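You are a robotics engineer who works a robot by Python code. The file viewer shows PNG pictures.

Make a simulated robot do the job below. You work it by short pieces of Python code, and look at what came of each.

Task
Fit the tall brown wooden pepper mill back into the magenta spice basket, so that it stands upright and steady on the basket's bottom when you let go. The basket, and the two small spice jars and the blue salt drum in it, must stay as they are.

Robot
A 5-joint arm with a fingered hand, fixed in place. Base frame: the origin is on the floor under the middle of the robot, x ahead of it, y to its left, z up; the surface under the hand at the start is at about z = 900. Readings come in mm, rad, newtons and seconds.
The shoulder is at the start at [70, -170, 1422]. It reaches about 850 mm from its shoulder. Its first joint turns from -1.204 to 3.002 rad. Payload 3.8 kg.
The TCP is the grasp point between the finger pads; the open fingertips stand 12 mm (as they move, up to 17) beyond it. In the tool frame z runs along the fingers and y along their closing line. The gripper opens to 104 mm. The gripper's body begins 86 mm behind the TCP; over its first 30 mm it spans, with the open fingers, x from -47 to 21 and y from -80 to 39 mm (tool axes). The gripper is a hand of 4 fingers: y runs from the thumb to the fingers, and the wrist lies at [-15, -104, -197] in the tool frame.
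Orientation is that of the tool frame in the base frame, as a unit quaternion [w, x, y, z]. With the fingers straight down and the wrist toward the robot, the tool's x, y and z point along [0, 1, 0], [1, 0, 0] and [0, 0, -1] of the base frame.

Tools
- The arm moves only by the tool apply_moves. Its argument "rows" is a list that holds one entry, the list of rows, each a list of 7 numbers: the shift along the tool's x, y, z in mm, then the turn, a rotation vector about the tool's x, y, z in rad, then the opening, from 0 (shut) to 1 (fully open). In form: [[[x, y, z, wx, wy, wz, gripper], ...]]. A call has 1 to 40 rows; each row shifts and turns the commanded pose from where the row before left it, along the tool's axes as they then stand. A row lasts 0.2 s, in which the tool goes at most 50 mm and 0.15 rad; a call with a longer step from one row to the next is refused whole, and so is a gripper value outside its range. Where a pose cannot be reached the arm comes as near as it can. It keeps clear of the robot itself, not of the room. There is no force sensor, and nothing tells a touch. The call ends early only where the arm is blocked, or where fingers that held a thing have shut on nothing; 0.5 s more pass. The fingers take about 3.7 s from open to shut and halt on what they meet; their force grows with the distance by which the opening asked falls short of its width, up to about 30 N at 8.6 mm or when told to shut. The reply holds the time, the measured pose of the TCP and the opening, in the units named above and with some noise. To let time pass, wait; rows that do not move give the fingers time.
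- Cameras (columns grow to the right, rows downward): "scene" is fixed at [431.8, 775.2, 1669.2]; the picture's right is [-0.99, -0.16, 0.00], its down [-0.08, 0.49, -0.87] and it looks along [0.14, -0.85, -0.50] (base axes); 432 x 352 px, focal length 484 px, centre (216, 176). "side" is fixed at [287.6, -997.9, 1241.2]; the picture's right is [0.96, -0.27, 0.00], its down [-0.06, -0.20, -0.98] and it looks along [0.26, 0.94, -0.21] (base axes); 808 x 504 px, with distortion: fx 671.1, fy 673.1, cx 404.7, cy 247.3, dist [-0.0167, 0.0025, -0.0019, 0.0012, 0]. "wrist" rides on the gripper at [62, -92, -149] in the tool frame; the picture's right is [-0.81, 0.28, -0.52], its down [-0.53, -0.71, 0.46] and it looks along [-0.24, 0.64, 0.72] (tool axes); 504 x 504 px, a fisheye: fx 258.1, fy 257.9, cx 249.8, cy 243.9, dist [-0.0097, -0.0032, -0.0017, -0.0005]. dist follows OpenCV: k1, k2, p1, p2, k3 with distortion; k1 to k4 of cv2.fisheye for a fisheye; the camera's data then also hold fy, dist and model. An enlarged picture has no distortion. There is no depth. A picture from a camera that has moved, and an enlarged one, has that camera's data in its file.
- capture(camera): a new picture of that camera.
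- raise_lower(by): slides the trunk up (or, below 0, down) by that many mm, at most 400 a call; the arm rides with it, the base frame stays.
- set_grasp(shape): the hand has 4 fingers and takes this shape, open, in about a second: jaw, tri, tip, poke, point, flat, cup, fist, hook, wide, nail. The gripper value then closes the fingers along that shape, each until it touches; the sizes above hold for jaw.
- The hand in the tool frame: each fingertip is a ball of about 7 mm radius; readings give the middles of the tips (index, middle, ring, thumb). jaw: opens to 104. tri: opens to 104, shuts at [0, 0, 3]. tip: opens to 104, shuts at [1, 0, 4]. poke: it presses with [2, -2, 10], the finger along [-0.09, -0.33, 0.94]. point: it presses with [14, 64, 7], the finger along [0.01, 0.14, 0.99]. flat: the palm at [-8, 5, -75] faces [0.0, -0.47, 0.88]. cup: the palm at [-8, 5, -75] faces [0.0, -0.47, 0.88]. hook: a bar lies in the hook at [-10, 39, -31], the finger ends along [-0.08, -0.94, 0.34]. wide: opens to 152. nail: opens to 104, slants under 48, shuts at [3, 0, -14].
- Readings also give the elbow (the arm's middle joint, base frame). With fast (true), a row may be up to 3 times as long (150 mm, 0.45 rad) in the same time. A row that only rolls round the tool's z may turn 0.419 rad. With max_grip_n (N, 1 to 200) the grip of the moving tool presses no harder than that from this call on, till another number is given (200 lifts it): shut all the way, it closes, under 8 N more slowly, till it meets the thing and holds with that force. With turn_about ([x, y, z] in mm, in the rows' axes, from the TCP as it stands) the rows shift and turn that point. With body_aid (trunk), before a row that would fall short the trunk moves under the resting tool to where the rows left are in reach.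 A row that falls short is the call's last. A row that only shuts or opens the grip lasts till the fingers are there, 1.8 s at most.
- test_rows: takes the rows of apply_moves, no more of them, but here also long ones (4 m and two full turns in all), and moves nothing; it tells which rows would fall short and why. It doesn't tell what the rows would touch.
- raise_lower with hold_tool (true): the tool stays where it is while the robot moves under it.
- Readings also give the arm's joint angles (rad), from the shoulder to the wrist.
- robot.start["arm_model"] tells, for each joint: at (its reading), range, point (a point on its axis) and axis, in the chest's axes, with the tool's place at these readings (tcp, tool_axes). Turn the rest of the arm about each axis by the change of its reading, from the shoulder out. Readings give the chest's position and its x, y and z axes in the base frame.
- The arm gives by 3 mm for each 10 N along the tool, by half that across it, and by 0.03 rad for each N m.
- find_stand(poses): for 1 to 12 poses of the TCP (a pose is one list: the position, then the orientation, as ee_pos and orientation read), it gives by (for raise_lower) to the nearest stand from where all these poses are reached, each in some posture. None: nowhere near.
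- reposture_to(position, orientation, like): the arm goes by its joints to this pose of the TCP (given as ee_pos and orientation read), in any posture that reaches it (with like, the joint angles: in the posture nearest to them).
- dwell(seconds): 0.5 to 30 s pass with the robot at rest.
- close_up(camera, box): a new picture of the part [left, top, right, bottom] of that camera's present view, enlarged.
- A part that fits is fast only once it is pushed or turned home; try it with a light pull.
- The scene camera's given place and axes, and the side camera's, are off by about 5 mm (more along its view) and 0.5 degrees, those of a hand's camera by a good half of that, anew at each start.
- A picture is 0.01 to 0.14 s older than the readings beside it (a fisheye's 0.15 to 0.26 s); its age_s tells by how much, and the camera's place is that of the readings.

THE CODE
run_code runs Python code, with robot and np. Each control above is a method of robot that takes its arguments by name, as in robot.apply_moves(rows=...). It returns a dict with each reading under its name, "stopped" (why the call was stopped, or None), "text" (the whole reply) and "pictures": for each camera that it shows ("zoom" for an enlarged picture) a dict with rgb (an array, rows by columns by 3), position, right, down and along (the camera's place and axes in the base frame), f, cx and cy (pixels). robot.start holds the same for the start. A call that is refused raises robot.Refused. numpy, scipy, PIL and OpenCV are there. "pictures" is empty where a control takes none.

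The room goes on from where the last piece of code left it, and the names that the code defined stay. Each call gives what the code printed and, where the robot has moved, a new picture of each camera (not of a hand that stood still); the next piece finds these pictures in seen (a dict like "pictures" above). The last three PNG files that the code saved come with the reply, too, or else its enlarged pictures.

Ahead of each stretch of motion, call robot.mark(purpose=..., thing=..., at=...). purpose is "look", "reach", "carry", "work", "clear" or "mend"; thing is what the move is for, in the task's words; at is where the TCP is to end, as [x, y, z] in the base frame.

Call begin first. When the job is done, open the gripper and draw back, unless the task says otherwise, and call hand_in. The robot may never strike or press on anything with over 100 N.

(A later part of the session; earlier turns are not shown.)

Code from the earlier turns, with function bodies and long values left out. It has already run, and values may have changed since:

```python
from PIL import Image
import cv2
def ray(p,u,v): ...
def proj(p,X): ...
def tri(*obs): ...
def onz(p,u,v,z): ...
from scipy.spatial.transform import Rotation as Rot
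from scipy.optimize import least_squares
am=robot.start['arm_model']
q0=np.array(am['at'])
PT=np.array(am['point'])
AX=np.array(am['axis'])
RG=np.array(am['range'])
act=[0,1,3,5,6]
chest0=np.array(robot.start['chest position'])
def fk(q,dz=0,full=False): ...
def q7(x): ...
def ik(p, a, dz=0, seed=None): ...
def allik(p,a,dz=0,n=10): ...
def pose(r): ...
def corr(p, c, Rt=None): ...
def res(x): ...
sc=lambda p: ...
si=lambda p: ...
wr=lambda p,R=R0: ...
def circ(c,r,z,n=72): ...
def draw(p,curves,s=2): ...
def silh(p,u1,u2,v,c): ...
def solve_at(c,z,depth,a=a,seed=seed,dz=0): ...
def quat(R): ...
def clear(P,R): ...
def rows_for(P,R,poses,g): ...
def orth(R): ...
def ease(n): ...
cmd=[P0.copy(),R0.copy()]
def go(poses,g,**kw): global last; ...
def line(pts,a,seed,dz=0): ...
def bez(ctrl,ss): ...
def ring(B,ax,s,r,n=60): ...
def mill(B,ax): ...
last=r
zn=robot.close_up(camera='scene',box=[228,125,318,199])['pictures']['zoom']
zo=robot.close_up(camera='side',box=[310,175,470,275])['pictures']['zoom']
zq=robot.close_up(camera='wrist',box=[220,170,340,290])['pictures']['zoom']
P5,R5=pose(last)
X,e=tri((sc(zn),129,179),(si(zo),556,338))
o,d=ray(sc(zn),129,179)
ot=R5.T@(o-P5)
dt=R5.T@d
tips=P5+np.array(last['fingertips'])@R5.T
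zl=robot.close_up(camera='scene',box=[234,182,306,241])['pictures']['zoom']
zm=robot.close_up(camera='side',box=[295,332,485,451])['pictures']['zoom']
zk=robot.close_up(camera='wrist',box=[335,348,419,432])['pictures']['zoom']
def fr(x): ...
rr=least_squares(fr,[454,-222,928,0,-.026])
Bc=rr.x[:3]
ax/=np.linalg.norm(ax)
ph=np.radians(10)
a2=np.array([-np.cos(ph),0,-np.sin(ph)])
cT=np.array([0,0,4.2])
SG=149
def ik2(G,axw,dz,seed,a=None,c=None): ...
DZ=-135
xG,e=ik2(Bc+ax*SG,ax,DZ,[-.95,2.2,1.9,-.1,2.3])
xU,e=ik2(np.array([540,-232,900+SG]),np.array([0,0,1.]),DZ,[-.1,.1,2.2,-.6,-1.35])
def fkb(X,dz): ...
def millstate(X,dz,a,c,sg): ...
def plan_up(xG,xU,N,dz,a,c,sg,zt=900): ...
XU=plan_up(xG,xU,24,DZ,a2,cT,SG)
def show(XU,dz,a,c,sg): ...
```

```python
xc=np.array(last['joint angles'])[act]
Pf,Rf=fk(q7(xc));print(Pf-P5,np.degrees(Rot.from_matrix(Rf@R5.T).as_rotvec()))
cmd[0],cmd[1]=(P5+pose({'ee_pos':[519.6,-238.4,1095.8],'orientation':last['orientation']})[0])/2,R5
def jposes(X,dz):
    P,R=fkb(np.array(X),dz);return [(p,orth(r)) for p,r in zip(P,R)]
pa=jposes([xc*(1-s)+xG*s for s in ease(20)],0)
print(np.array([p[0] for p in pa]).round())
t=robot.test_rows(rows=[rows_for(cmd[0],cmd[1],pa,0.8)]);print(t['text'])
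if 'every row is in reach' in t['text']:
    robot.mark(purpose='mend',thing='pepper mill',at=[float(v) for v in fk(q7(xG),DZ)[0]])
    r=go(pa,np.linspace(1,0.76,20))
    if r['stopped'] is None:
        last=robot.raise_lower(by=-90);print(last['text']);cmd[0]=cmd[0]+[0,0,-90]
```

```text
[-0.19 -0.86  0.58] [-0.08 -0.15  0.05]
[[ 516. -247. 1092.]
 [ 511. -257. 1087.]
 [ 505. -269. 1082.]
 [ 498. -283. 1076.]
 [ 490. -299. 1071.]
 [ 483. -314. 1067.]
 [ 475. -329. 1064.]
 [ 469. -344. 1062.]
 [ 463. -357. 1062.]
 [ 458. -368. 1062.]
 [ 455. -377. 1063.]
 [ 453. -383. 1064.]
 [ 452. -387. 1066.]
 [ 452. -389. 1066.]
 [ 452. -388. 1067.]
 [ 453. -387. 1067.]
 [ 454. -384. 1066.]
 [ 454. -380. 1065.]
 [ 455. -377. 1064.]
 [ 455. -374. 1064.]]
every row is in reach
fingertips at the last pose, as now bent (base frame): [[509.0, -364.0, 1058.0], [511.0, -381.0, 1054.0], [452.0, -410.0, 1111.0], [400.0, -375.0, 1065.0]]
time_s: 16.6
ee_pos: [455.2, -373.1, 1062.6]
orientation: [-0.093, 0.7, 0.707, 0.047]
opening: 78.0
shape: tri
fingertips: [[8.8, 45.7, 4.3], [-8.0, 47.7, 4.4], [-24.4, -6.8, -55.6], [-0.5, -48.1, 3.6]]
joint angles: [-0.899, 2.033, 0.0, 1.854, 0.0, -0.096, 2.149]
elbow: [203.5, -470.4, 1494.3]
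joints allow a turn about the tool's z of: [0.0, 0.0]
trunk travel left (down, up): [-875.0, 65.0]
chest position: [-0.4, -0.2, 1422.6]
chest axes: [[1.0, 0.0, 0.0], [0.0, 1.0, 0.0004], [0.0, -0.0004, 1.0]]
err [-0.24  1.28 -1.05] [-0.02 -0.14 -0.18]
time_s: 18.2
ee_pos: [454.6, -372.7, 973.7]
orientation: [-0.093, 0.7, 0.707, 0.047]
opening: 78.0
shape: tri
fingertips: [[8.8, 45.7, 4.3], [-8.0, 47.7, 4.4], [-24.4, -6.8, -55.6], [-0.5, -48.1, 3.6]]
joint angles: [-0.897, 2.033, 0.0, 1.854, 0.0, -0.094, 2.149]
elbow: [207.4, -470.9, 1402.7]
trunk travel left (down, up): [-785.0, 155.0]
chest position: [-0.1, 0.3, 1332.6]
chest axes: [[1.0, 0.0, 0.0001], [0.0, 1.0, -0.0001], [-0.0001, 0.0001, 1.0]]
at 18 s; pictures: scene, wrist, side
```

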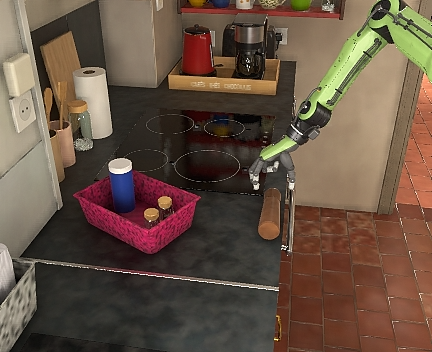

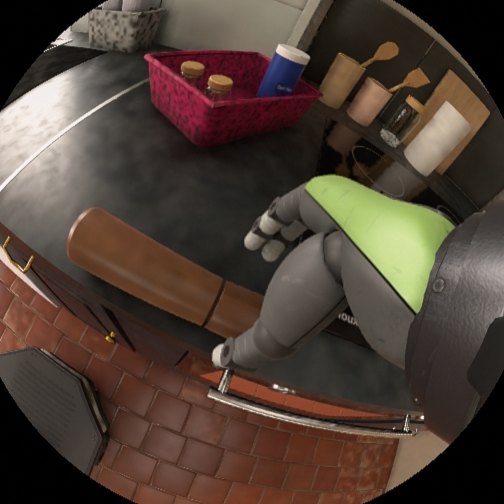

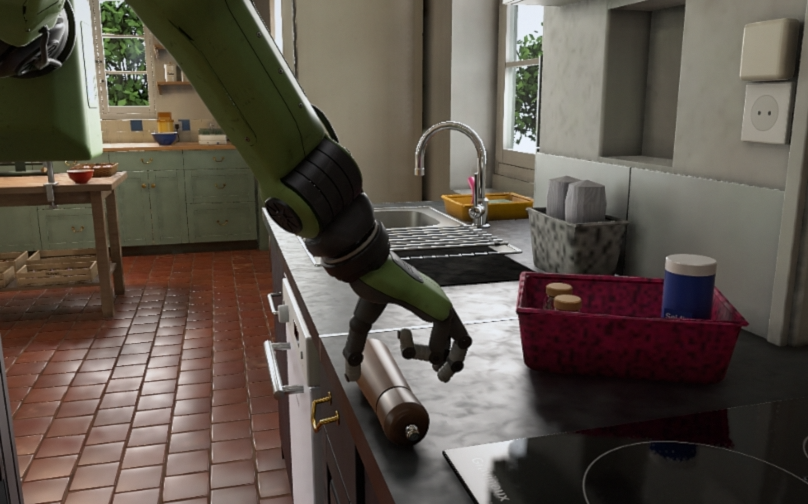

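```python
P6,R6=pose(last)
zk=robot.close_up(camera='wrist',box=[170,240,290,360])['pictures']['zoom']
zl=robot.close_up(camera='scene',box=[235,150,315,215])['pictures']['zoom']
zm=robot.close_up(camera='side',box=[305,330,495,449])['pictures']['zoom']
tips=P6+np.array(last['fingertips'])@R6.T
def balls(p,T,r=7):
    t=np.linspace(0,2*np.pi,30);out=[]
    for X in T:
        d=X-p['position'];d/=np.linalg.norm(d);e1=np.cross(d,p['down']);e1/=np.linalg.norm(e1);e2=np.cross(d,e1)
        out.append(X+r*(np.outer(np.cos(t),e1)+np.outer(np.sin(t),e2)))
    return out
for nm,p in(('a',wr(zk,R6)),('b',sc(zl)),('c',si(zm))):
    Image.fromarray(draw(p,mill(Bc,ax)+balls(p,tips))).save(nm+'.png')
print(tips,Bc+ax*SG)
```

```text
[[ 499.89 -362.48  968.32]
 [ 501.94 -378.9   964.78]
 [ 451.55 -407.66 1023.72]
 [ 406.37 -373.27  973.14]] [ 455.15 -373.56  924.54]
at 18 s; pictures: a.png, b.png, c.png
```

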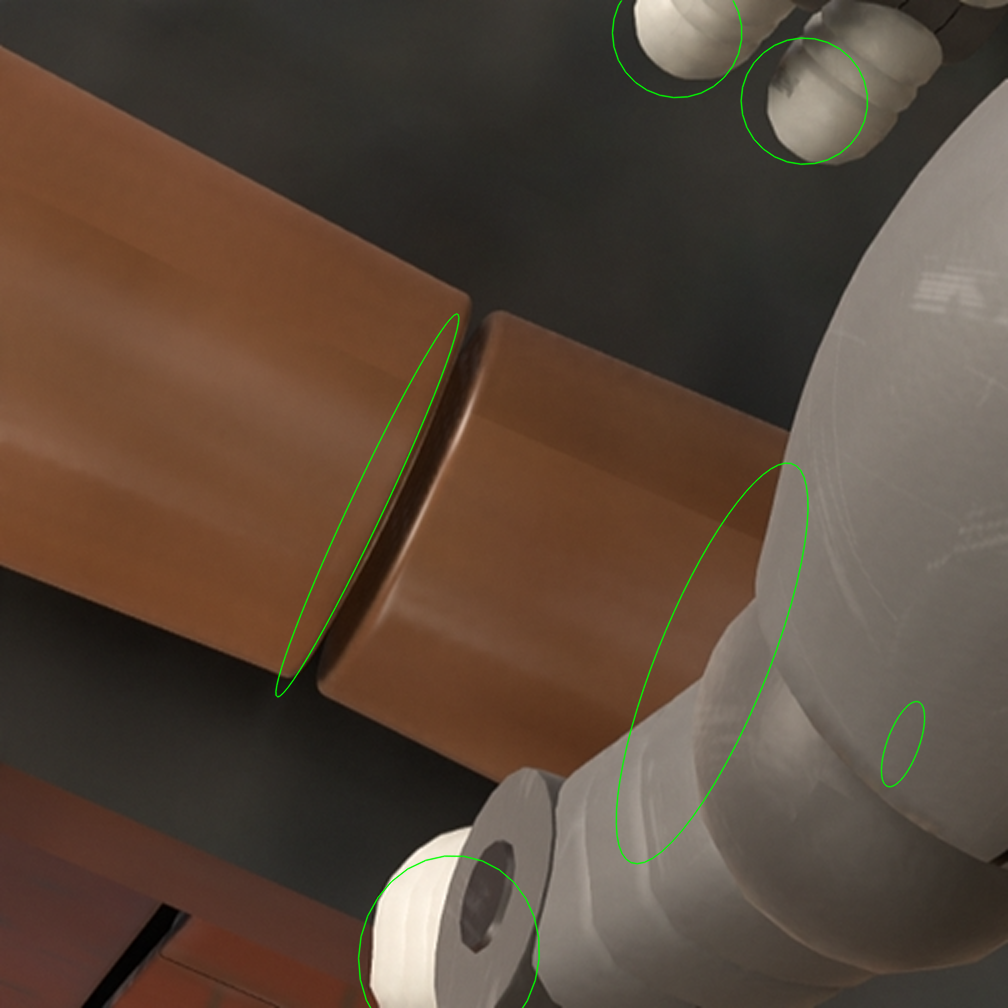

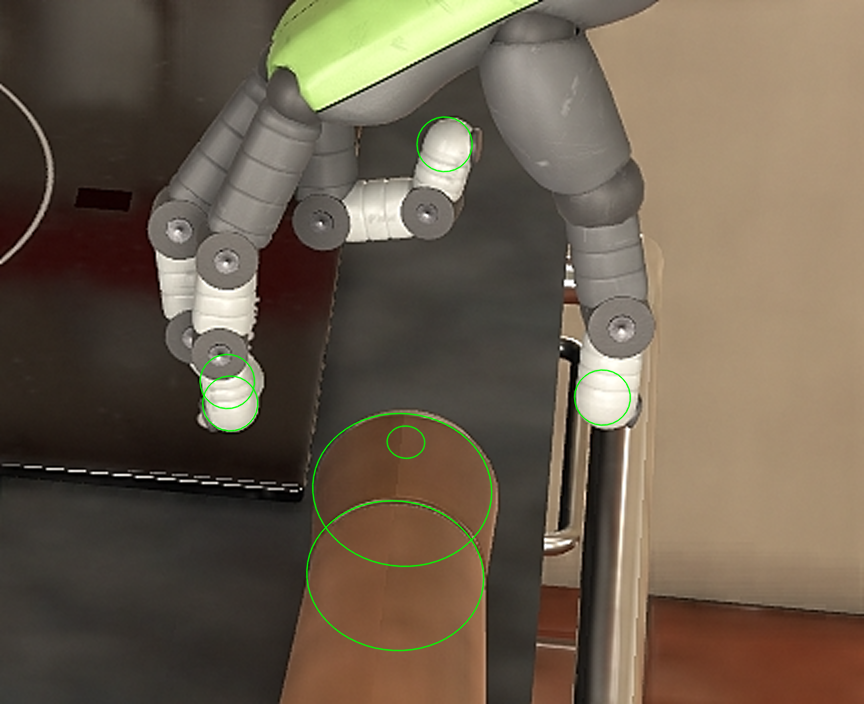

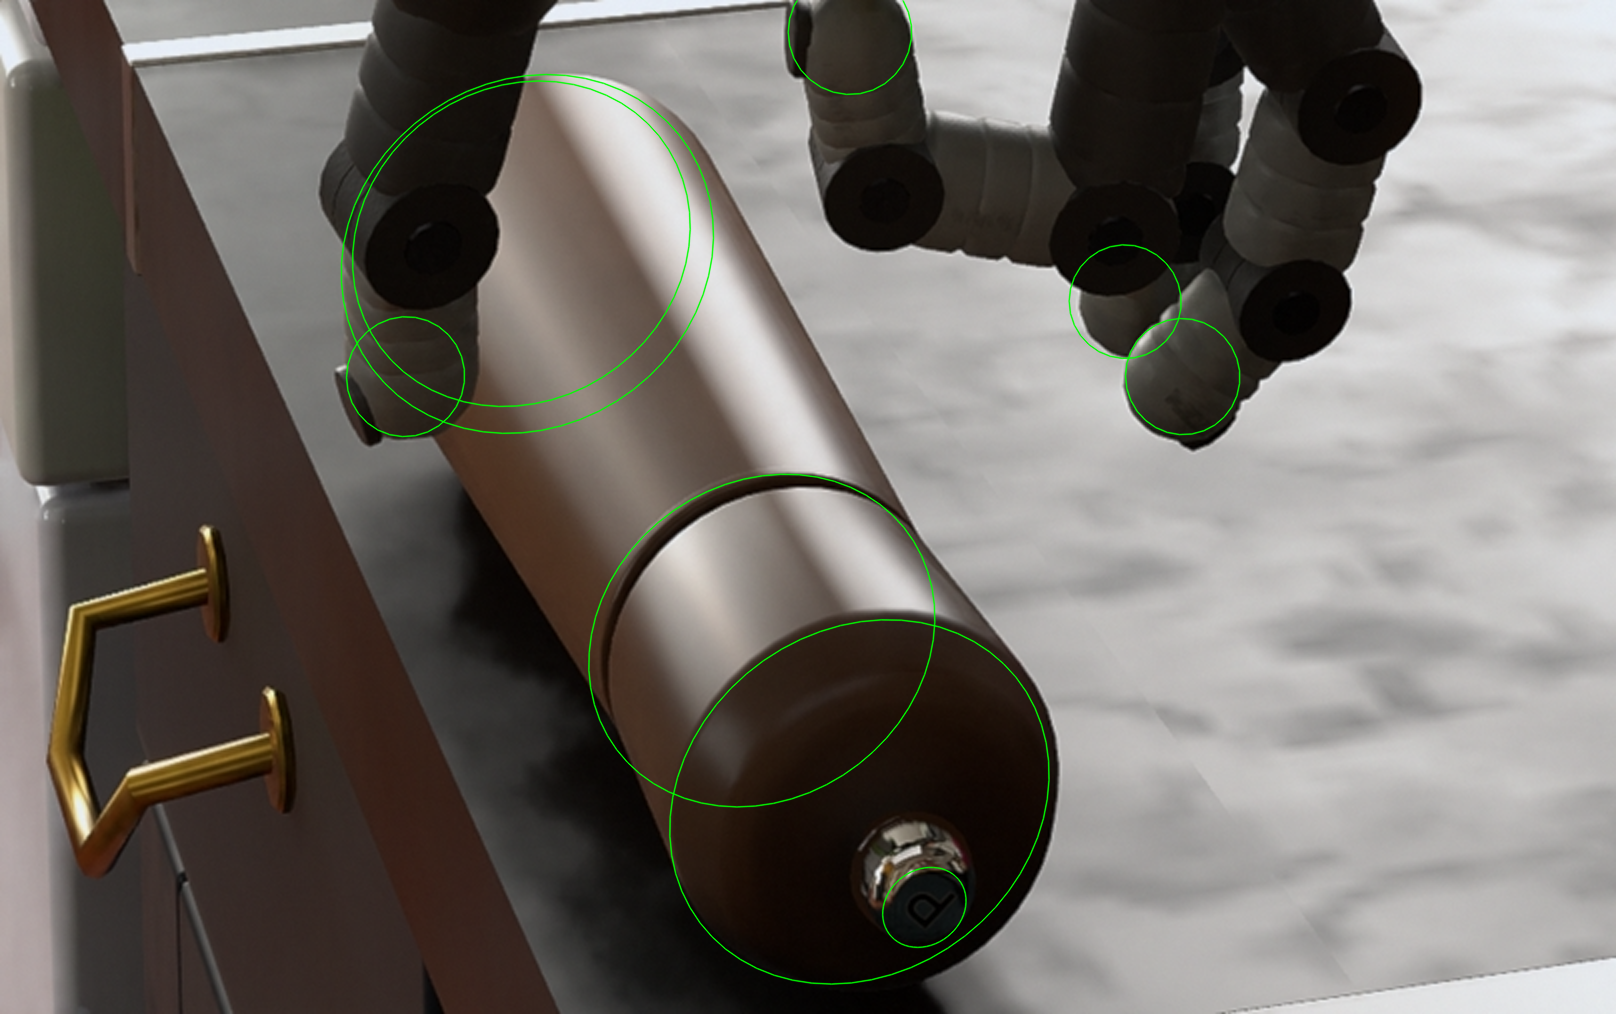

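```python
last=robot.raise_lower(by=-45);print(last['text'])
P7,R7=pose(last)
cmd[0]=(P7+(P6-[0,0,45])+np.array([455.2,-373.1,1062.6-135]))/3
print(cmd[0])
SG=150;cT=np.array([0,-0.5,3.2])
xG2,e=ik2(Bc+ax*SG,ax,DZ,xG);print(xG2,e,fk(q7(xG2),DZ)[0])
Pn,Rn=jposes([xG2],DZ)[0]
Rm=jposes([(xG+xG2)/2],DZ)[0][1]
r=go([((cmd[0]+Pn)/2,Rm),(Pn,Rn)],[0.66,0.58])
P7,R7=pose(last);tips=P7+np.array(last['fingertips'])@R7.T
def rel(tips,B,ax):
    ex=np.cross([0,0,1],ax);ex/=np.linalg.norm(ex);ez=np.cross(ax,ex);d=tips-B
    return np.c_[d@ax,d@ex,d@ez]
print(rel(tips,Bc,ax))
zl=robot.close_up(camera='scene',box=[235,160,315,225])['pictures']['zoom']
zm=robot.close_up(camera='side',box=[325,355,485,455])['pictures']['zoom']
for nm,p in(('b',sc(zl)),('c',si(zm))):
    Image.fromarray(draw(p,[ring(Bc,ax,SG,23)]+balls(p,tips))).save(nm+'.png')
```

```text
time_s: 19.4
ee_pos: [454.5, -373.3, 928.8]
orientation: [-0.093, 0.701, 0.706, 0.046]
opening: 78.0
shape: tri
fingertips: [[8.8, 45.7, 4.3], [-8.0, 47.7, 4.4], [-24.4, -6.8, -55.6], [-0.5, -48.1, 3.6]]
joint angles: [-0.899, 2.035, 0.0, 1.854, 0.0, -0.098, 2.149]
elbow: [204.9, -471.1, 1361.7]
trunk travel left (down, up): [-740.0, 200.0]
chest position: [0.2, 0.1, 1288.3]
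chest axes: [[1.0, 0.0, 0.0002], [0.0, 1.0, 0.0001], [-0.0002, -0.0001, 1.0]]
[ 454.77 -373.03  928.37]
[-0.91  2.05  1.84 -0.08  2.16] 9.14797116885071e-06 [ 455.93 -375.17  927.61]
time_s: 20.3
ee_pos: [457.0, -375.0, 927.6]
orientation: [-0.096, 0.697, 0.709, 0.042]
opening: 62.5
shape: tri
fingertips: [[8.8, 40.3, 4.2], [-9.0, 37.8, 3.8], [-24.4, -6.8, -55.6], [0.1, -38.6, 2.5]]
joint angles: [-0.906, 2.046, 0.0, 1.833, 0.0, -0.07, 2.152]
elbow: [210.4, -472.0, 1360.6]
joints allow a turn about the tool's z of: [0.0, 0.0]
trunk travel left (down, up): [-740.0, 200.0]
chest position: [-0.1, 0.1, 1286.2]
chest axes: [[1.0, 0.0, 0.0], [0.0, 1.0, 0.0002], [0.0, -0.0002, 1.0]]
err [ 1.07  0.17 -0.01] [-0.15 -0.26  0.28]
[[140.82  41.77  -2.53]
 [158.44  39.16  -4.99]
 [183.97  -1.03  54.07]
 [150.06 -36.85   3.53]]
at 20 s; pictures: scene, wrist, side, b.png, c.png
```

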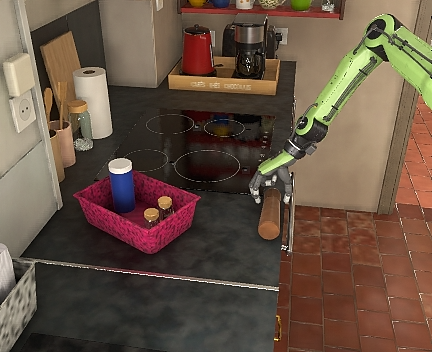

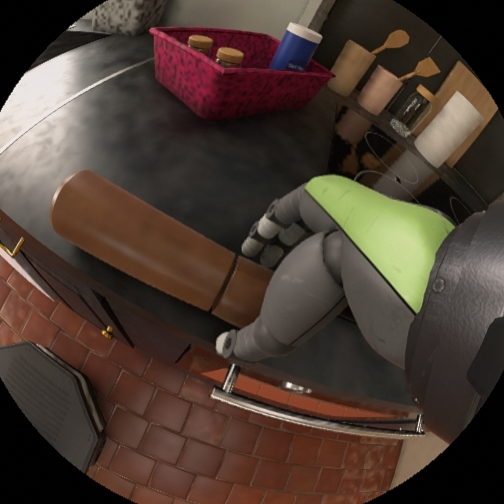

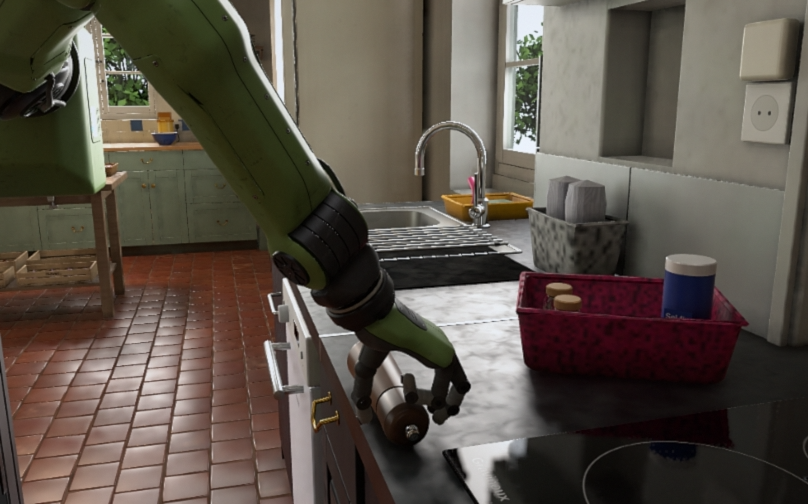

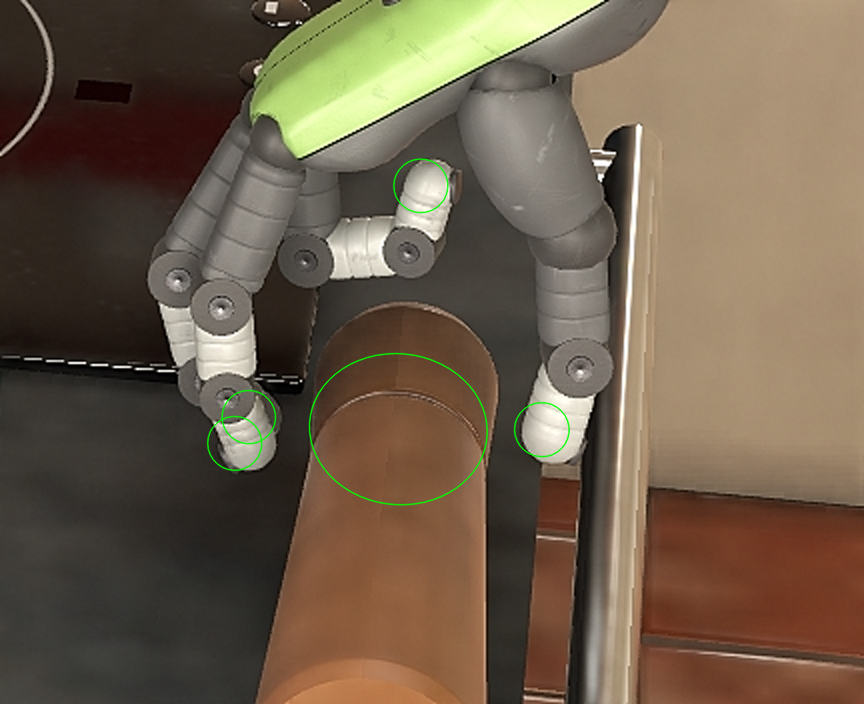

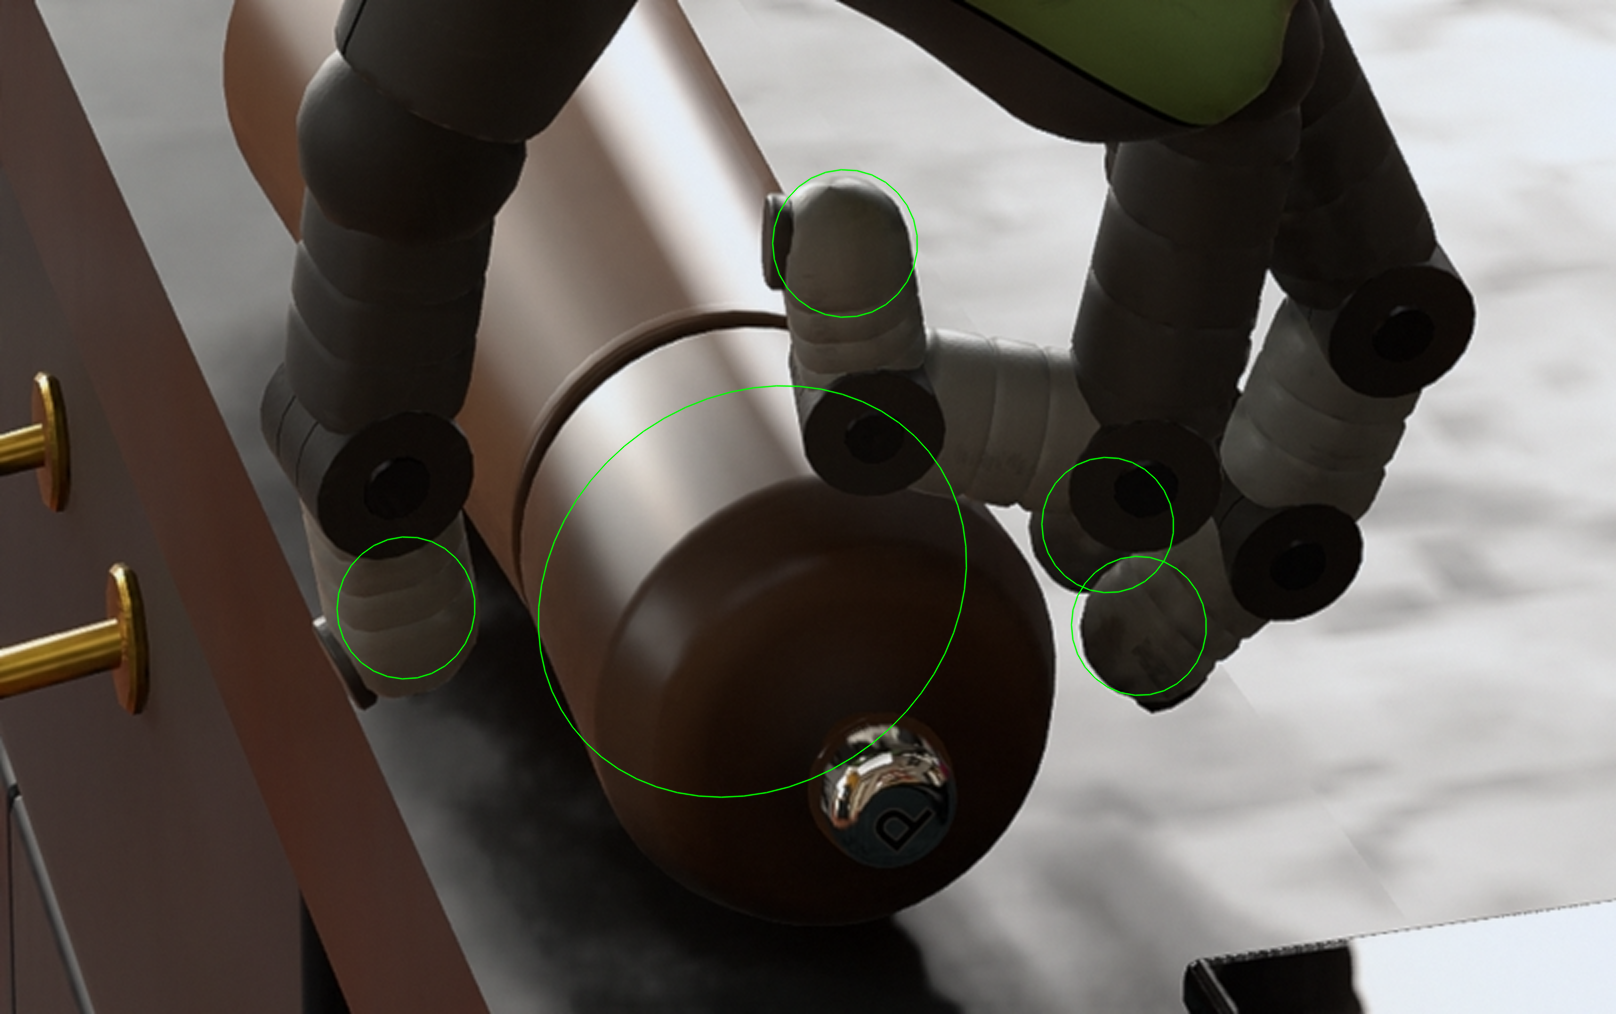

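```python
r=go([(cmd[0].copy(),cmd[1].copy())],0.0,max_grip_n=22)
P8,R8=pose(last);tips=P8+np.array(last['fingertips'])@R8.T
print(rel(tips,Bc,ax))
zl=robot.close_up(camera='scene',box=[235,160,315,225])['pictures']['zoom']
zm=robot.close_up(camera='side',box=[325,355,485,455])['pictures']['zoom']
w0=robot.capture(camera='wrist')['pictures']['wrist']
for nm,p in(('b',sc(zl)),('c',si(zm))):
    Image.fromarray(draw(p,mill(Bc,ax)[2:]+balls(p,tips))).save(nm+'.png')
```

```text
time_s: 22.0
ee_pos: [456.5, -374.7, 927.2]
orientation: [-0.096, 0.697, 0.709, 0.042]
opening: 38.1
shape: tri
fingertips: [[8.4, 27.3, 4.2], [-9.2, 26.7, 4.0], [-25.2, -7.4, -59.9], [-0.4, -27.9, 2.8]]
joint angles: [-0.906, 2.046, 0.0, 1.834, 0.0, -0.072, 2.152]
elbow: [210.4, -472.0, 1360.6]
joints allow a turn about the tool's z of: [0.0, 0.0]
trunk travel left (down, up): [-740.0, 200.0]
chest position: [-0.0, 0.0, 1286.2]
chest axes: [[1.0, 0.0, -0.0001], [0.0, 1.0, 0.0003], [0.0001, -0.0003, 1.0]]
err [ 0.57  0.47 -0.41] [-0.15 -0.26  0.28]
[[140.98  28.31  -2.04]
 [158.36  27.58  -4.8 ]
 [185.19  -1.81  57.79]
 [150.15 -26.7    1.94]]
at 22 s; pictures: scene, wrist, side, b.png, c.png
```

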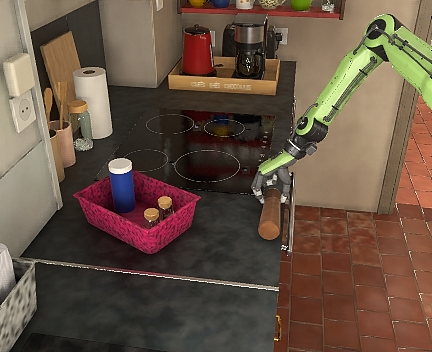

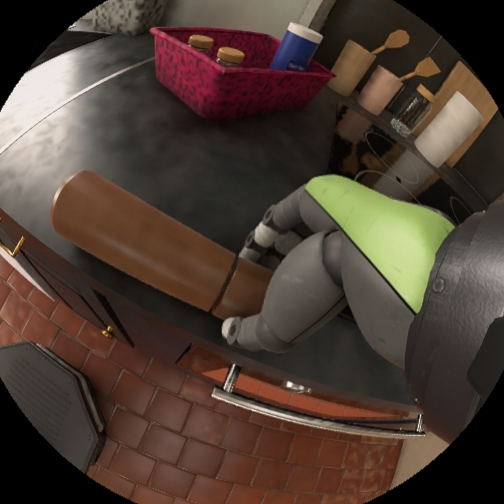

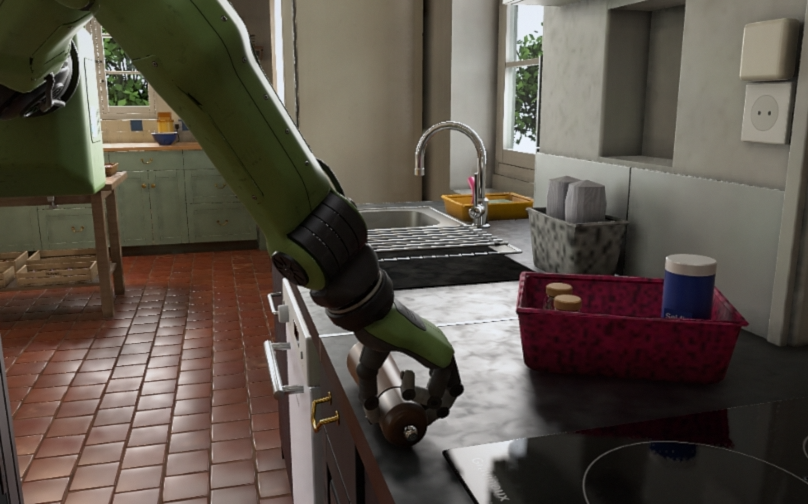

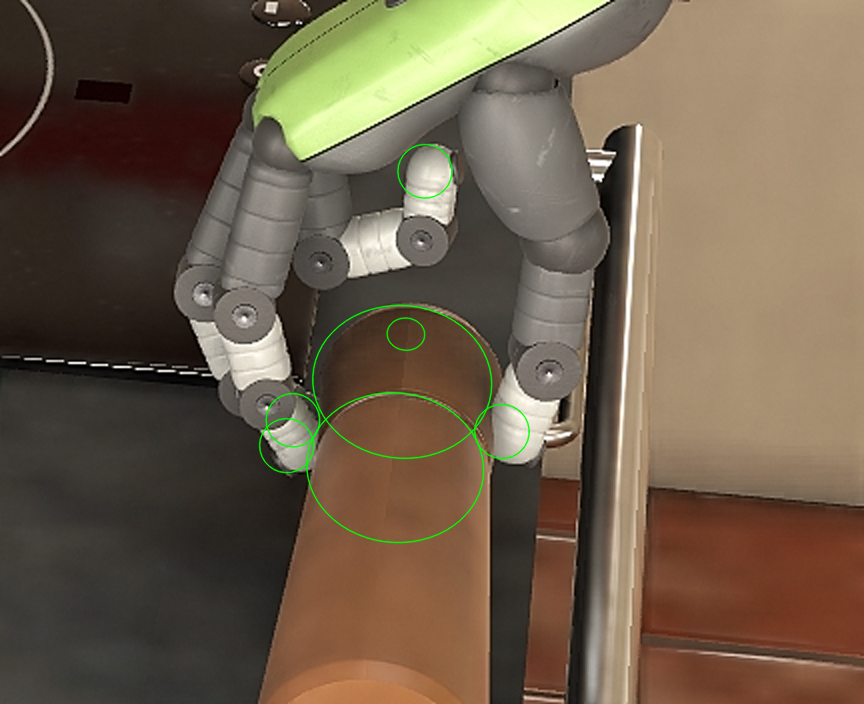

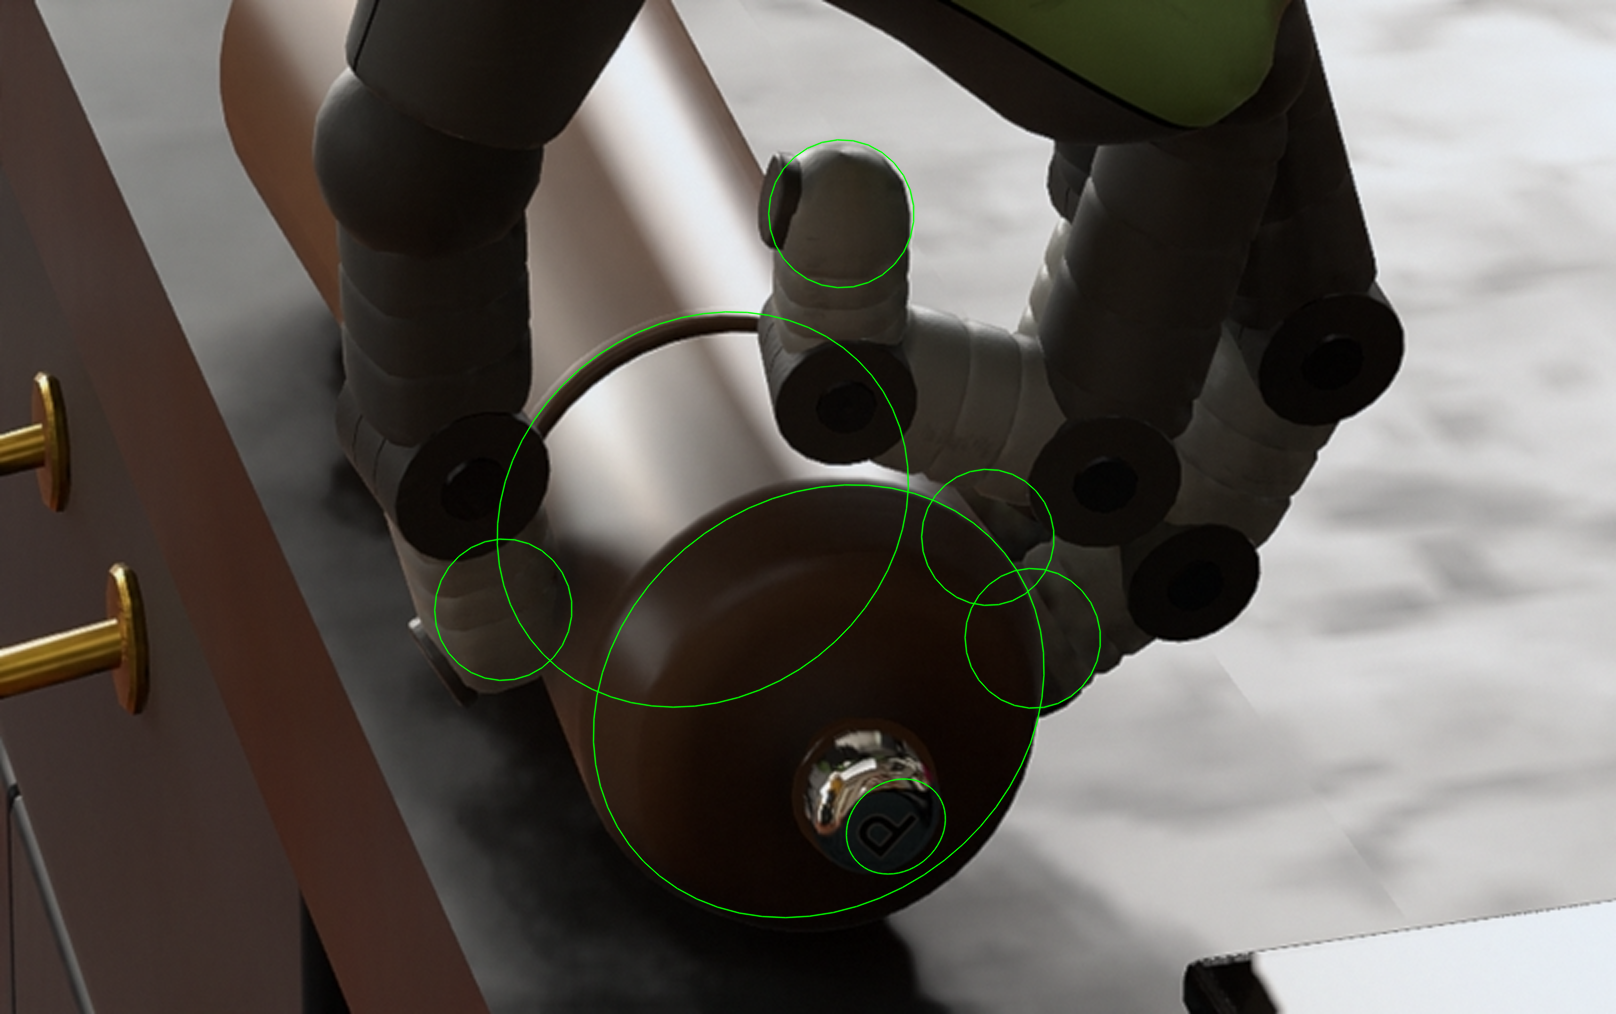

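```python
cT=np.array([0,-1.5,3.2])
xU,e=ik2(np.array([545,-240,900+SG]),np.array([0,0,1.]),DZ,[-.1,.1,2.2,-.6,-1.35]);print(xU,e)
def plan_up(xG,xU,N,dz,a,c,sg,zt=900):
    s=np.linspace(0,1,N+1)
    B0=millstate(np.array([xG,xU]),dz,a,c,sg)[3]
    bx=B0[0,0]+(B0[1,0]-B0[0,0])*(1-(1-s)**1.6)
    def f(v):
        X=np.vstack([xG,v.reshape(-1,5),xU]);P,R,A,B,low=millstate(X,dz,a,c,sg)
        return np.r_[3*(low[1:-1]-zt),30*np.diff(X,axis=0).ravel(),150*np.diff(X,2,axis=0).ravel(),0.7*np.diff(B[:,:2],axis=0).ravel(),60*np.diff(A,axis=0).ravel(),0.3*(B[:,0]-bx)]
    X=np.linspace(xG,xU,N+1)
    rr=least_squares(f,X[1:-1].ravel(),max_nfev=60)
    return np.vstack([xG,rr.x.reshape(-1,5),xU])
XU=plan_up(xG2,xU,30,DZ,a2,cT,SG)
show(XU,DZ,a2,cT,SG)
pu=jposes(XU[1:],DZ)
up=np.array([0,0,1.])
ext=[]
x=xU
for G in([560,-238,1130],[600,-234,1172],[700,-224,1175],[807,-215,1170],[807,-215,1100],[807,-215,1055]):
    x,e=ik2(np.array(G,float),up,DZ,x);ext.append(x)
show(np.array(ext),DZ,a2,cT,SG)
print(robot.test_rows(rows=[rows_for(cmd[0],cmd[1],pu+jposes(ext,DZ),0.0)])['text'])
```

```text
[-0.04  0.17  2.27 -0.8  -1.3 ] 9.147971247181441e-06
[-0.91  2.05  1.84 -0.08  2.16] th -1.0 A [ 0.02 -1.   -0.02] B [ 452. -225.  928.] 900.2 y [ 1.    0.02 -0.08] cam [ 376. -345. 1093.] el [ 212. -472. 1360.] wr [ 368. -431. 1126.] 0.0
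[-0.86  1.96  1.89 -0.17  2.06] th 1.0 A [ 0.01 -1.    0.01] B [ 455. -230.  928.] 900.1 y [1.   0.01 0.  ] cam [ 365. -345. 1090.] el [ 188. -484. 1350.] wr [ 353. -429. 1125.] 0.091
[-0.81  1.88  1.93 -0.25  1.95] th 3.0 A [ 0.   -1.    0.05] B [ 458. -235.  928.] 900.0 y [1.   0.01 0.08] cam [ 355. -343. 1086.] el [ 165. -494. 1337.] wr [ 340. -425. 1123.] 0.086
[-0.76  1.79  1.97 -0.33  1.84] th 5.0 A [-0.01 -1.    0.09] B [ 462. -238.  928.] 900.0 y [0.99 0.   0.15] cam [ 347. -339. 1082.] el [ 143. -501. 1321.] wr [ 329. -420. 1121.] 0.081
[-0.7   1.71  2.01 -0.4   1.73] th 7.0 A [-0.02 -0.99  0.13] B [ 466. -241.  927.] 900.1 y [0.98 0.01 0.21] cam [ 341. -335. 1078.] el [ 122. -506. 1303.] wr [ 320. -414. 1120.] 0.076
[-0.65  1.62  2.04 -0.46  1.61] th 10.0 A [-0.03 -0.98  0.17] B [ 471. -244.  927.] 900.0 y [0.96 0.01 0.27] cam [ 337. -331. 1075.] el [ 105. -509. 1284.] wr [ 313. -408. 1118.] 0.072
[-0.6   1.54  2.06 -0.51  1.49] th 12.0 A [-0.04 -0.98  0.21] B [ 475. -245.  927.] 900.0 y [0.95 0.03 0.32] cam [ 334. -326. 1071.] el [  90. -509. 1263.] wr [ 309. -401. 1117.] 0.068
[-0.55  1.47  2.09 -0.55  1.38] th 15.0 A [-0.04 -0.97  0.26] B [ 480. -246.  926.] 900.0 y [0.93 0.05 0.36] cam [ 333. -321. 1068.] el [  77. -508. 1243.] wr [ 306. -394. 1116.] 0.066
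[-0.51  1.4   2.11 -0.59  1.26] th 18.0 A [-0.04 -0.95  0.3 ] B [ 485. -246.  925.] 900.0 y [0.92 0.08 0.39] cam [ 333. -316. 1065.] el [  68. -505. 1222.] wr [ 305. -387. 1115.] 0.066
[-0.46  1.33  2.12 -0.62  1.14] th 21.0 A [-0.04 -0.93  0.35] B [ 489. -246.  925.] 900.0 y [0.9  0.12 0.42] cam [ 334. -311. 1062.] el [  61. -500. 1203.] wr [ 304. -380. 1115.] 0.066
[-0.42  1.27  2.14 -0.65  1.02] th 24.0 A [-0.04 -0.91  0.4 ] B [ 494. -246.  924.] 900.0 y [0.89 0.16 0.44] cam [ 335. -306. 1060.] el [  57. -494. 1184.] wr [ 305. -372. 1116.] 0.066
[-0.38  1.21  2.16 -0.67  0.9 ] th 27.0 A [-0.03 -0.89  0.45] B [ 498. -246.  923.] 900.0 y [0.87 0.2  0.45] cam [ 336. -301. 1058.] el [  54. -488. 1166.] wr [ 306. -364. 1116.] 0.066
[-0.34  1.16  2.17 -0.69  0.78] th 30.0 A [-0.03 -0.86  0.5 ] B [ 502. -245.  922.] 900.0 y [0.85 0.24 0.46] cam [ 338. -296. 1056.] el [  53. -481. 1149.] wr [ 307. -357. 1117.] 0.066
[-0.3   1.1   2.18 -0.71  0.66] th 33.0 A [-0.02 -0.83  0.55] B [ 506. -245.  921.] 900.0 y [0.84 0.29 0.47] cam [ 340. -291. 1054.] el [  53. -473. 1132.] wr [ 309. -349. 1118.] 0.066
[-0.27  1.05  2.2  -0.72  0.55] th 37.0 A [-0.02 -0.8   0.6 ] B [ 510. -245.  920.] 900.0 y [0.82 0.33 0.47] cam [ 342. -287. 1052.] el [  53. -464. 1116.] wr [ 310. -341. 1118.] 0.066
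[-0.24  0.99  2.21 -0.74  0.43] th 40.0 A [-0.01 -0.76  0.64] B [ 513. -244.  919.] 900.0 y [0.8  0.38 0.46] cam [ 343. -282. 1050.] el [  55. -455. 1101.] wr [ 312. -333. 1119.] 0.066
[-0.22  0.94  2.22 -0.75  0.32] th 44.0 A [-0.01 -0.72  0.69] B [ 517. -244.  918.] 900.0 y [0.79 0.42 0.45] cam [ 345. -278. 1048.] el [  57. -445. 1086.] wr [ 313. -325. 1119.] 0.065
[-0.19  0.89  2.23 -0.76  0.2 ] th 47.0 A [-0.01 -0.68  0.73] B [ 520. -244.  917.] 900.0 y [0.77 0.46 0.44] cam [ 347. -273. 1046.] el [  59. -434. 1072.] wr [ 314. -317. 1120.] 0.065
[-0.17  0.84  2.24 -0.76  0.09] th 50.0 A [-0.01 -0.64  0.77] B [ 523. -243.  916.] 900.0 y [0.75 0.5  0.42] cam [ 348. -269. 1044.] el [  61. -422. 1058.] wr [ 316. -309. 1119.] 0.064
[-0.15  0.78  2.25 -0.77 -0.03] th 54.0 A [-0.01 -0.59  0.81] B [ 525. -243.  915.] 900.0 y [0.74 0.54 0.4 ] cam [ 350. -264. 1041.] el [  64. -410. 1045.] wr [ 317. -300. 1119.] 0.063
[-0.13  0.73  2.26 -0.78 -0.15] th 57.0 A [-0.01 -0.54  0.84] B [ 528. -243.  914.] 900.0 y [0.72 0.58 0.38] cam [ 351. -259. 1039.] el [  67. -396. 1033.] wr [ 318. -292. 1118.] 0.062
[-0.11  0.67  2.27 -0.78 -0.26] th 60.0 A [-0.01 -0.49  0.87] B [ 531. -242.  913.] 900.0 y [0.71 0.61 0.35] cam [ 352. -255. 1037.] el [  69. -382. 1021.] wr [ 319. -283. 1117.] 0.062
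[-0.1   0.62  2.27 -0.78 -0.38] th 64.0 A [-0.01 -0.44  0.9 ] B [ 533. -242.  911.] 900.0 y [0.7  0.64 0.32] cam [ 353. -250. 1034.] el [  72. -367. 1010.] wr [ 320. -274. 1116.] 0.061
[-0.09  0.56  2.28 -0.79 -0.49] th 67.0 A [-0.01 -0.39  0.92] B [ 535. -242.  910.] 900.0 y [0.69 0.67 0.29] cam [ 355. -245. 1032.] el [  74. -351.  999.] wr [ 320. -265. 1114.] 0.06
[-0.08  0.51  2.28 -0.79 -0.61] th 70.0 A [-0.01 -0.34  0.94] B [ 537. -242.  909.] 900.0 y [0.67 0.69 0.26] cam [ 356. -241. 1029.] el [  77. -335.  989.] wr [ 321. -256. 1113.] 0.059
[-0.07  0.45  2.28 -0.79 -0.72] th 73.0 A [-0.01 -0.28  0.96] B [ 539. -241.  907.] 900.0 y [0.66 0.71 0.22] cam [ 357. -236. 1027.] el [  79. -317.  981.] wr [ 322. -247. 1111.] 0.059
[-0.06  0.39  2.28 -0.79 -0.84] th 77.0 A [-0.01 -0.23  0.97] B [ 540. -241.  906.] 900.0 y [0.66 0.73 0.18] cam [ 358. -231. 1024.] el [  80. -300.  973.] wr [ 323. -238. 1109.] 0.058
[-0.06  0.33  2.28 -0.8  -0.95] th 80.0 A [-0.01 -0.17  0.98] B [ 542. -241.  904.] 900.0 y [0.65 0.75 0.14] cam [ 359. -226. 1022.] el [  82. -282.  966.] wr [ 324. -228. 1107.] 0.058
[-0.05  0.28  2.28 -0.8  -1.07] th 83.0 A [-0.01 -0.12  0.99] B [ 543. -241.  903.] 900.0 y [0.64 0.76 0.1 ] cam [ 360. -221. 1020.] el [  84. -263.  960.] wr [ 325. -219. 1104.] 0.059
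[-0.05  0.22  2.28 -0.8  -1.18] th 87.0 A [-0.01 -0.06  1.  ] B [ 544. -240.  901.] 900.0 y [0.63 0.78 0.05] cam [ 362. -216. 1017.] el [  85. -245.  955.] wr [ 327. -209. 1102.] 0.059
[-0.04  0.17  2.27 -0.8  -1.3 ] th 90.0 A [-0. -0.  1.] B [ 545. -240.  900.] 900.0 y [0.62 0.78 0.  ] cam [ 363. -211. 1015.] el [  86. -226.  952.] wr [ 328. -200. 1099.] 0.06
[ 0.19  0.14  2.36 -1.12 -1.33] th 90.0 A [ 0. -0.  1.] B [ 560. -238.  980.] 980.0 y [0.64 0.77 0.  ] cam [ 379. -204. 1095.] el [ 161. -217.  963.] wr [ 345. -192. 1179.] 0.0
[ 0.39  0.09  2.27 -1.22 -1.38] th 90.0 A [0. 0. 1.] B [ 600. -234. 1022.] 1022.0 y [0.64 0.76 0.  ] cam [ 419. -200. 1137.] el [ 225. -202.  986.] wr [ 385. -187. 1221.] 0.003
[ 0.59  0.04  1.88 -1.03 -1.43] th 90.0 A [-0.  0.  1.] B [ 700. -224. 1025.] 1025.0 y [0.63 0.78 0.  ] cam [ 518. -193. 1140.] el [ 283. -184. 1022.] wr [ 484. -182. 1224.] 0.021
[ 0.83  0.01  1.35 -0.75 -1.46] th 90.0 A [-0.  0.  1.] B [ 807. -215. 1020.] 1020.0 y [0.62 0.79 0.  ] cam [ 625. -187. 1135.] el [ 341. -175. 1081.] wr [ 590. -176. 1219.] 0.016
[ 0.74  0.01  1.27 -0.58 -1.45] th 90.0 A [ 0. -0.  1.] B [ 807. -215.  950.] 950.0 y [0.62 0.79 0.  ] cam [ 625. -187. 1065.] el [ 321. -175. 1057.] wr [ 590. -176. 1149.] 0.001
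[ 0.7   0.01  1.18 -0.45 -1.45] th 90.0 A [0. 0. 1.] B [ 807. -215.  905.] 905.0 y [0.62 0.79 0.  ] cam [ 625. -187. 1020.] el [ 311. -174. 1047.] wr [ 590. -176. 1104.] 0.001
every row is in reach
fingertips at the last pose, as now bent (base frame): [[824.0, -193.0, 1047.0], [827.0, -194.0, 1064.0], [758.0, -184.0, 1091.0], [791.0, -236.0, 1055.0]]
at 22 s; pictures: scene, wrist, side
```

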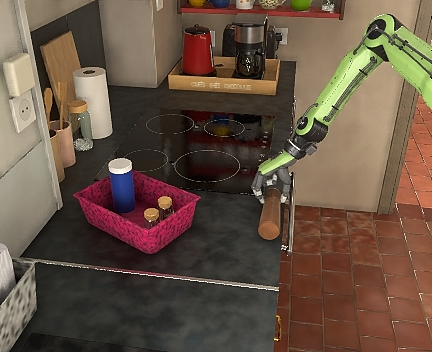

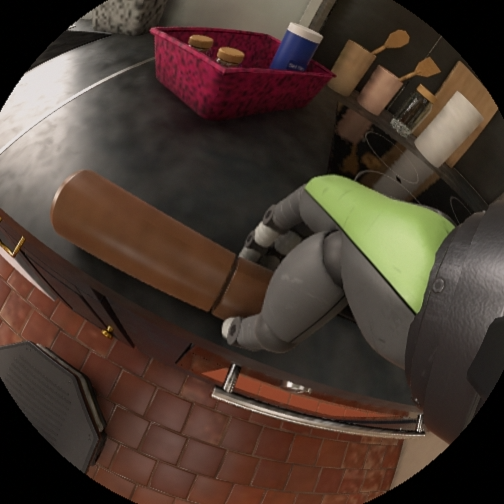

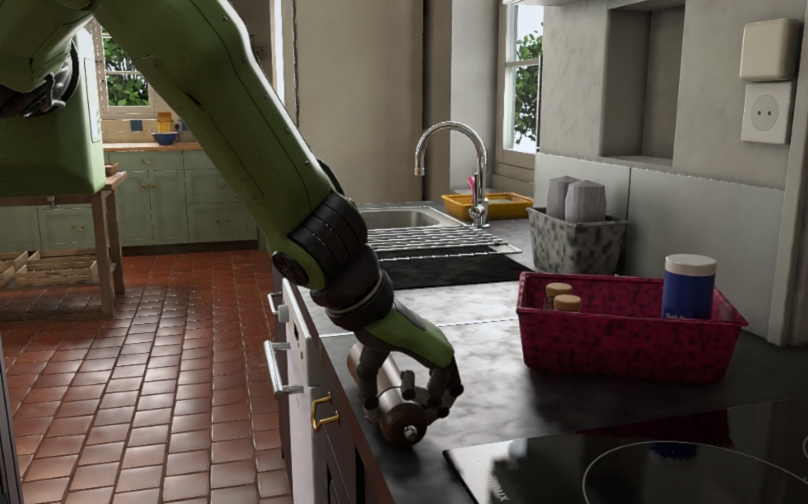

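```python
from scipy.interpolate import CubicSpline
spl=CubicSpline(np.arange(31),XU)
robot.mark(purpose='mend',thing='pepper mill',at=[float(v) for v in pu[-1][0]])
r=go(jposes(spl([0.35,0.9,1.6,2.4,3.3,4.2,5]),DZ),0.0)
w1=robot.capture(camera='wrist')['pictures']['wrist']
def cmp(w0,w1,nm):
    a_=w0['rgb'][150:370,30:310];b_=w1['rgb'][150:370,30:310]
    im=np.dstack([a_[...,0],b_[...,0],b_[...,0]])
    Image.fromarray(cv2.resize(im,None,fx=3,fy=3,interpolation=cv2.INTER_CUBIC)).save(nm)
cmp(w0,w1,'a.png')
zm=robot.close_up(camera='side',box=[315,320,505,439])['pictures']['zoom']
Image.fromarray(zm['rgb']).save('b.png')
```

```text
time_s: 23.8
ee_pos: [466.9, -393.7, 955.7]
orientation: [0.098, 0.694, 0.706, 0.095]
opening: 38.1
shape: tri
fingertips: [[8.4, 27.3, 4.2], [-9.2, 26.7, 4.0], [-25.5, -3.7, -66.0], [-0.4, -27.9, 2.8]]
joint angles: [-0.649, 1.614, 0.0, 2.035, 0.0, -0.452, 1.6]
elbow: [103.2, -511.6, 1284.2]
joints allow a turn about the tool's z of: [0.0, 0.0]
trunk travel left (down, up): [-740.0, 200.0]
chest position: [-1.8, -0.4, 1288.9]
chest axes: [[1.0, 0.0, 0.0002], [0.0, 1.0, 0.0004], [-0.0002, -0.0004, 1.0]]
err [ 0.45 -2.39 -0.18] [-0.24 -0.13  0.1 ]
at 24 s; pictures: scene, wrist, side, a.png, b.png
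```

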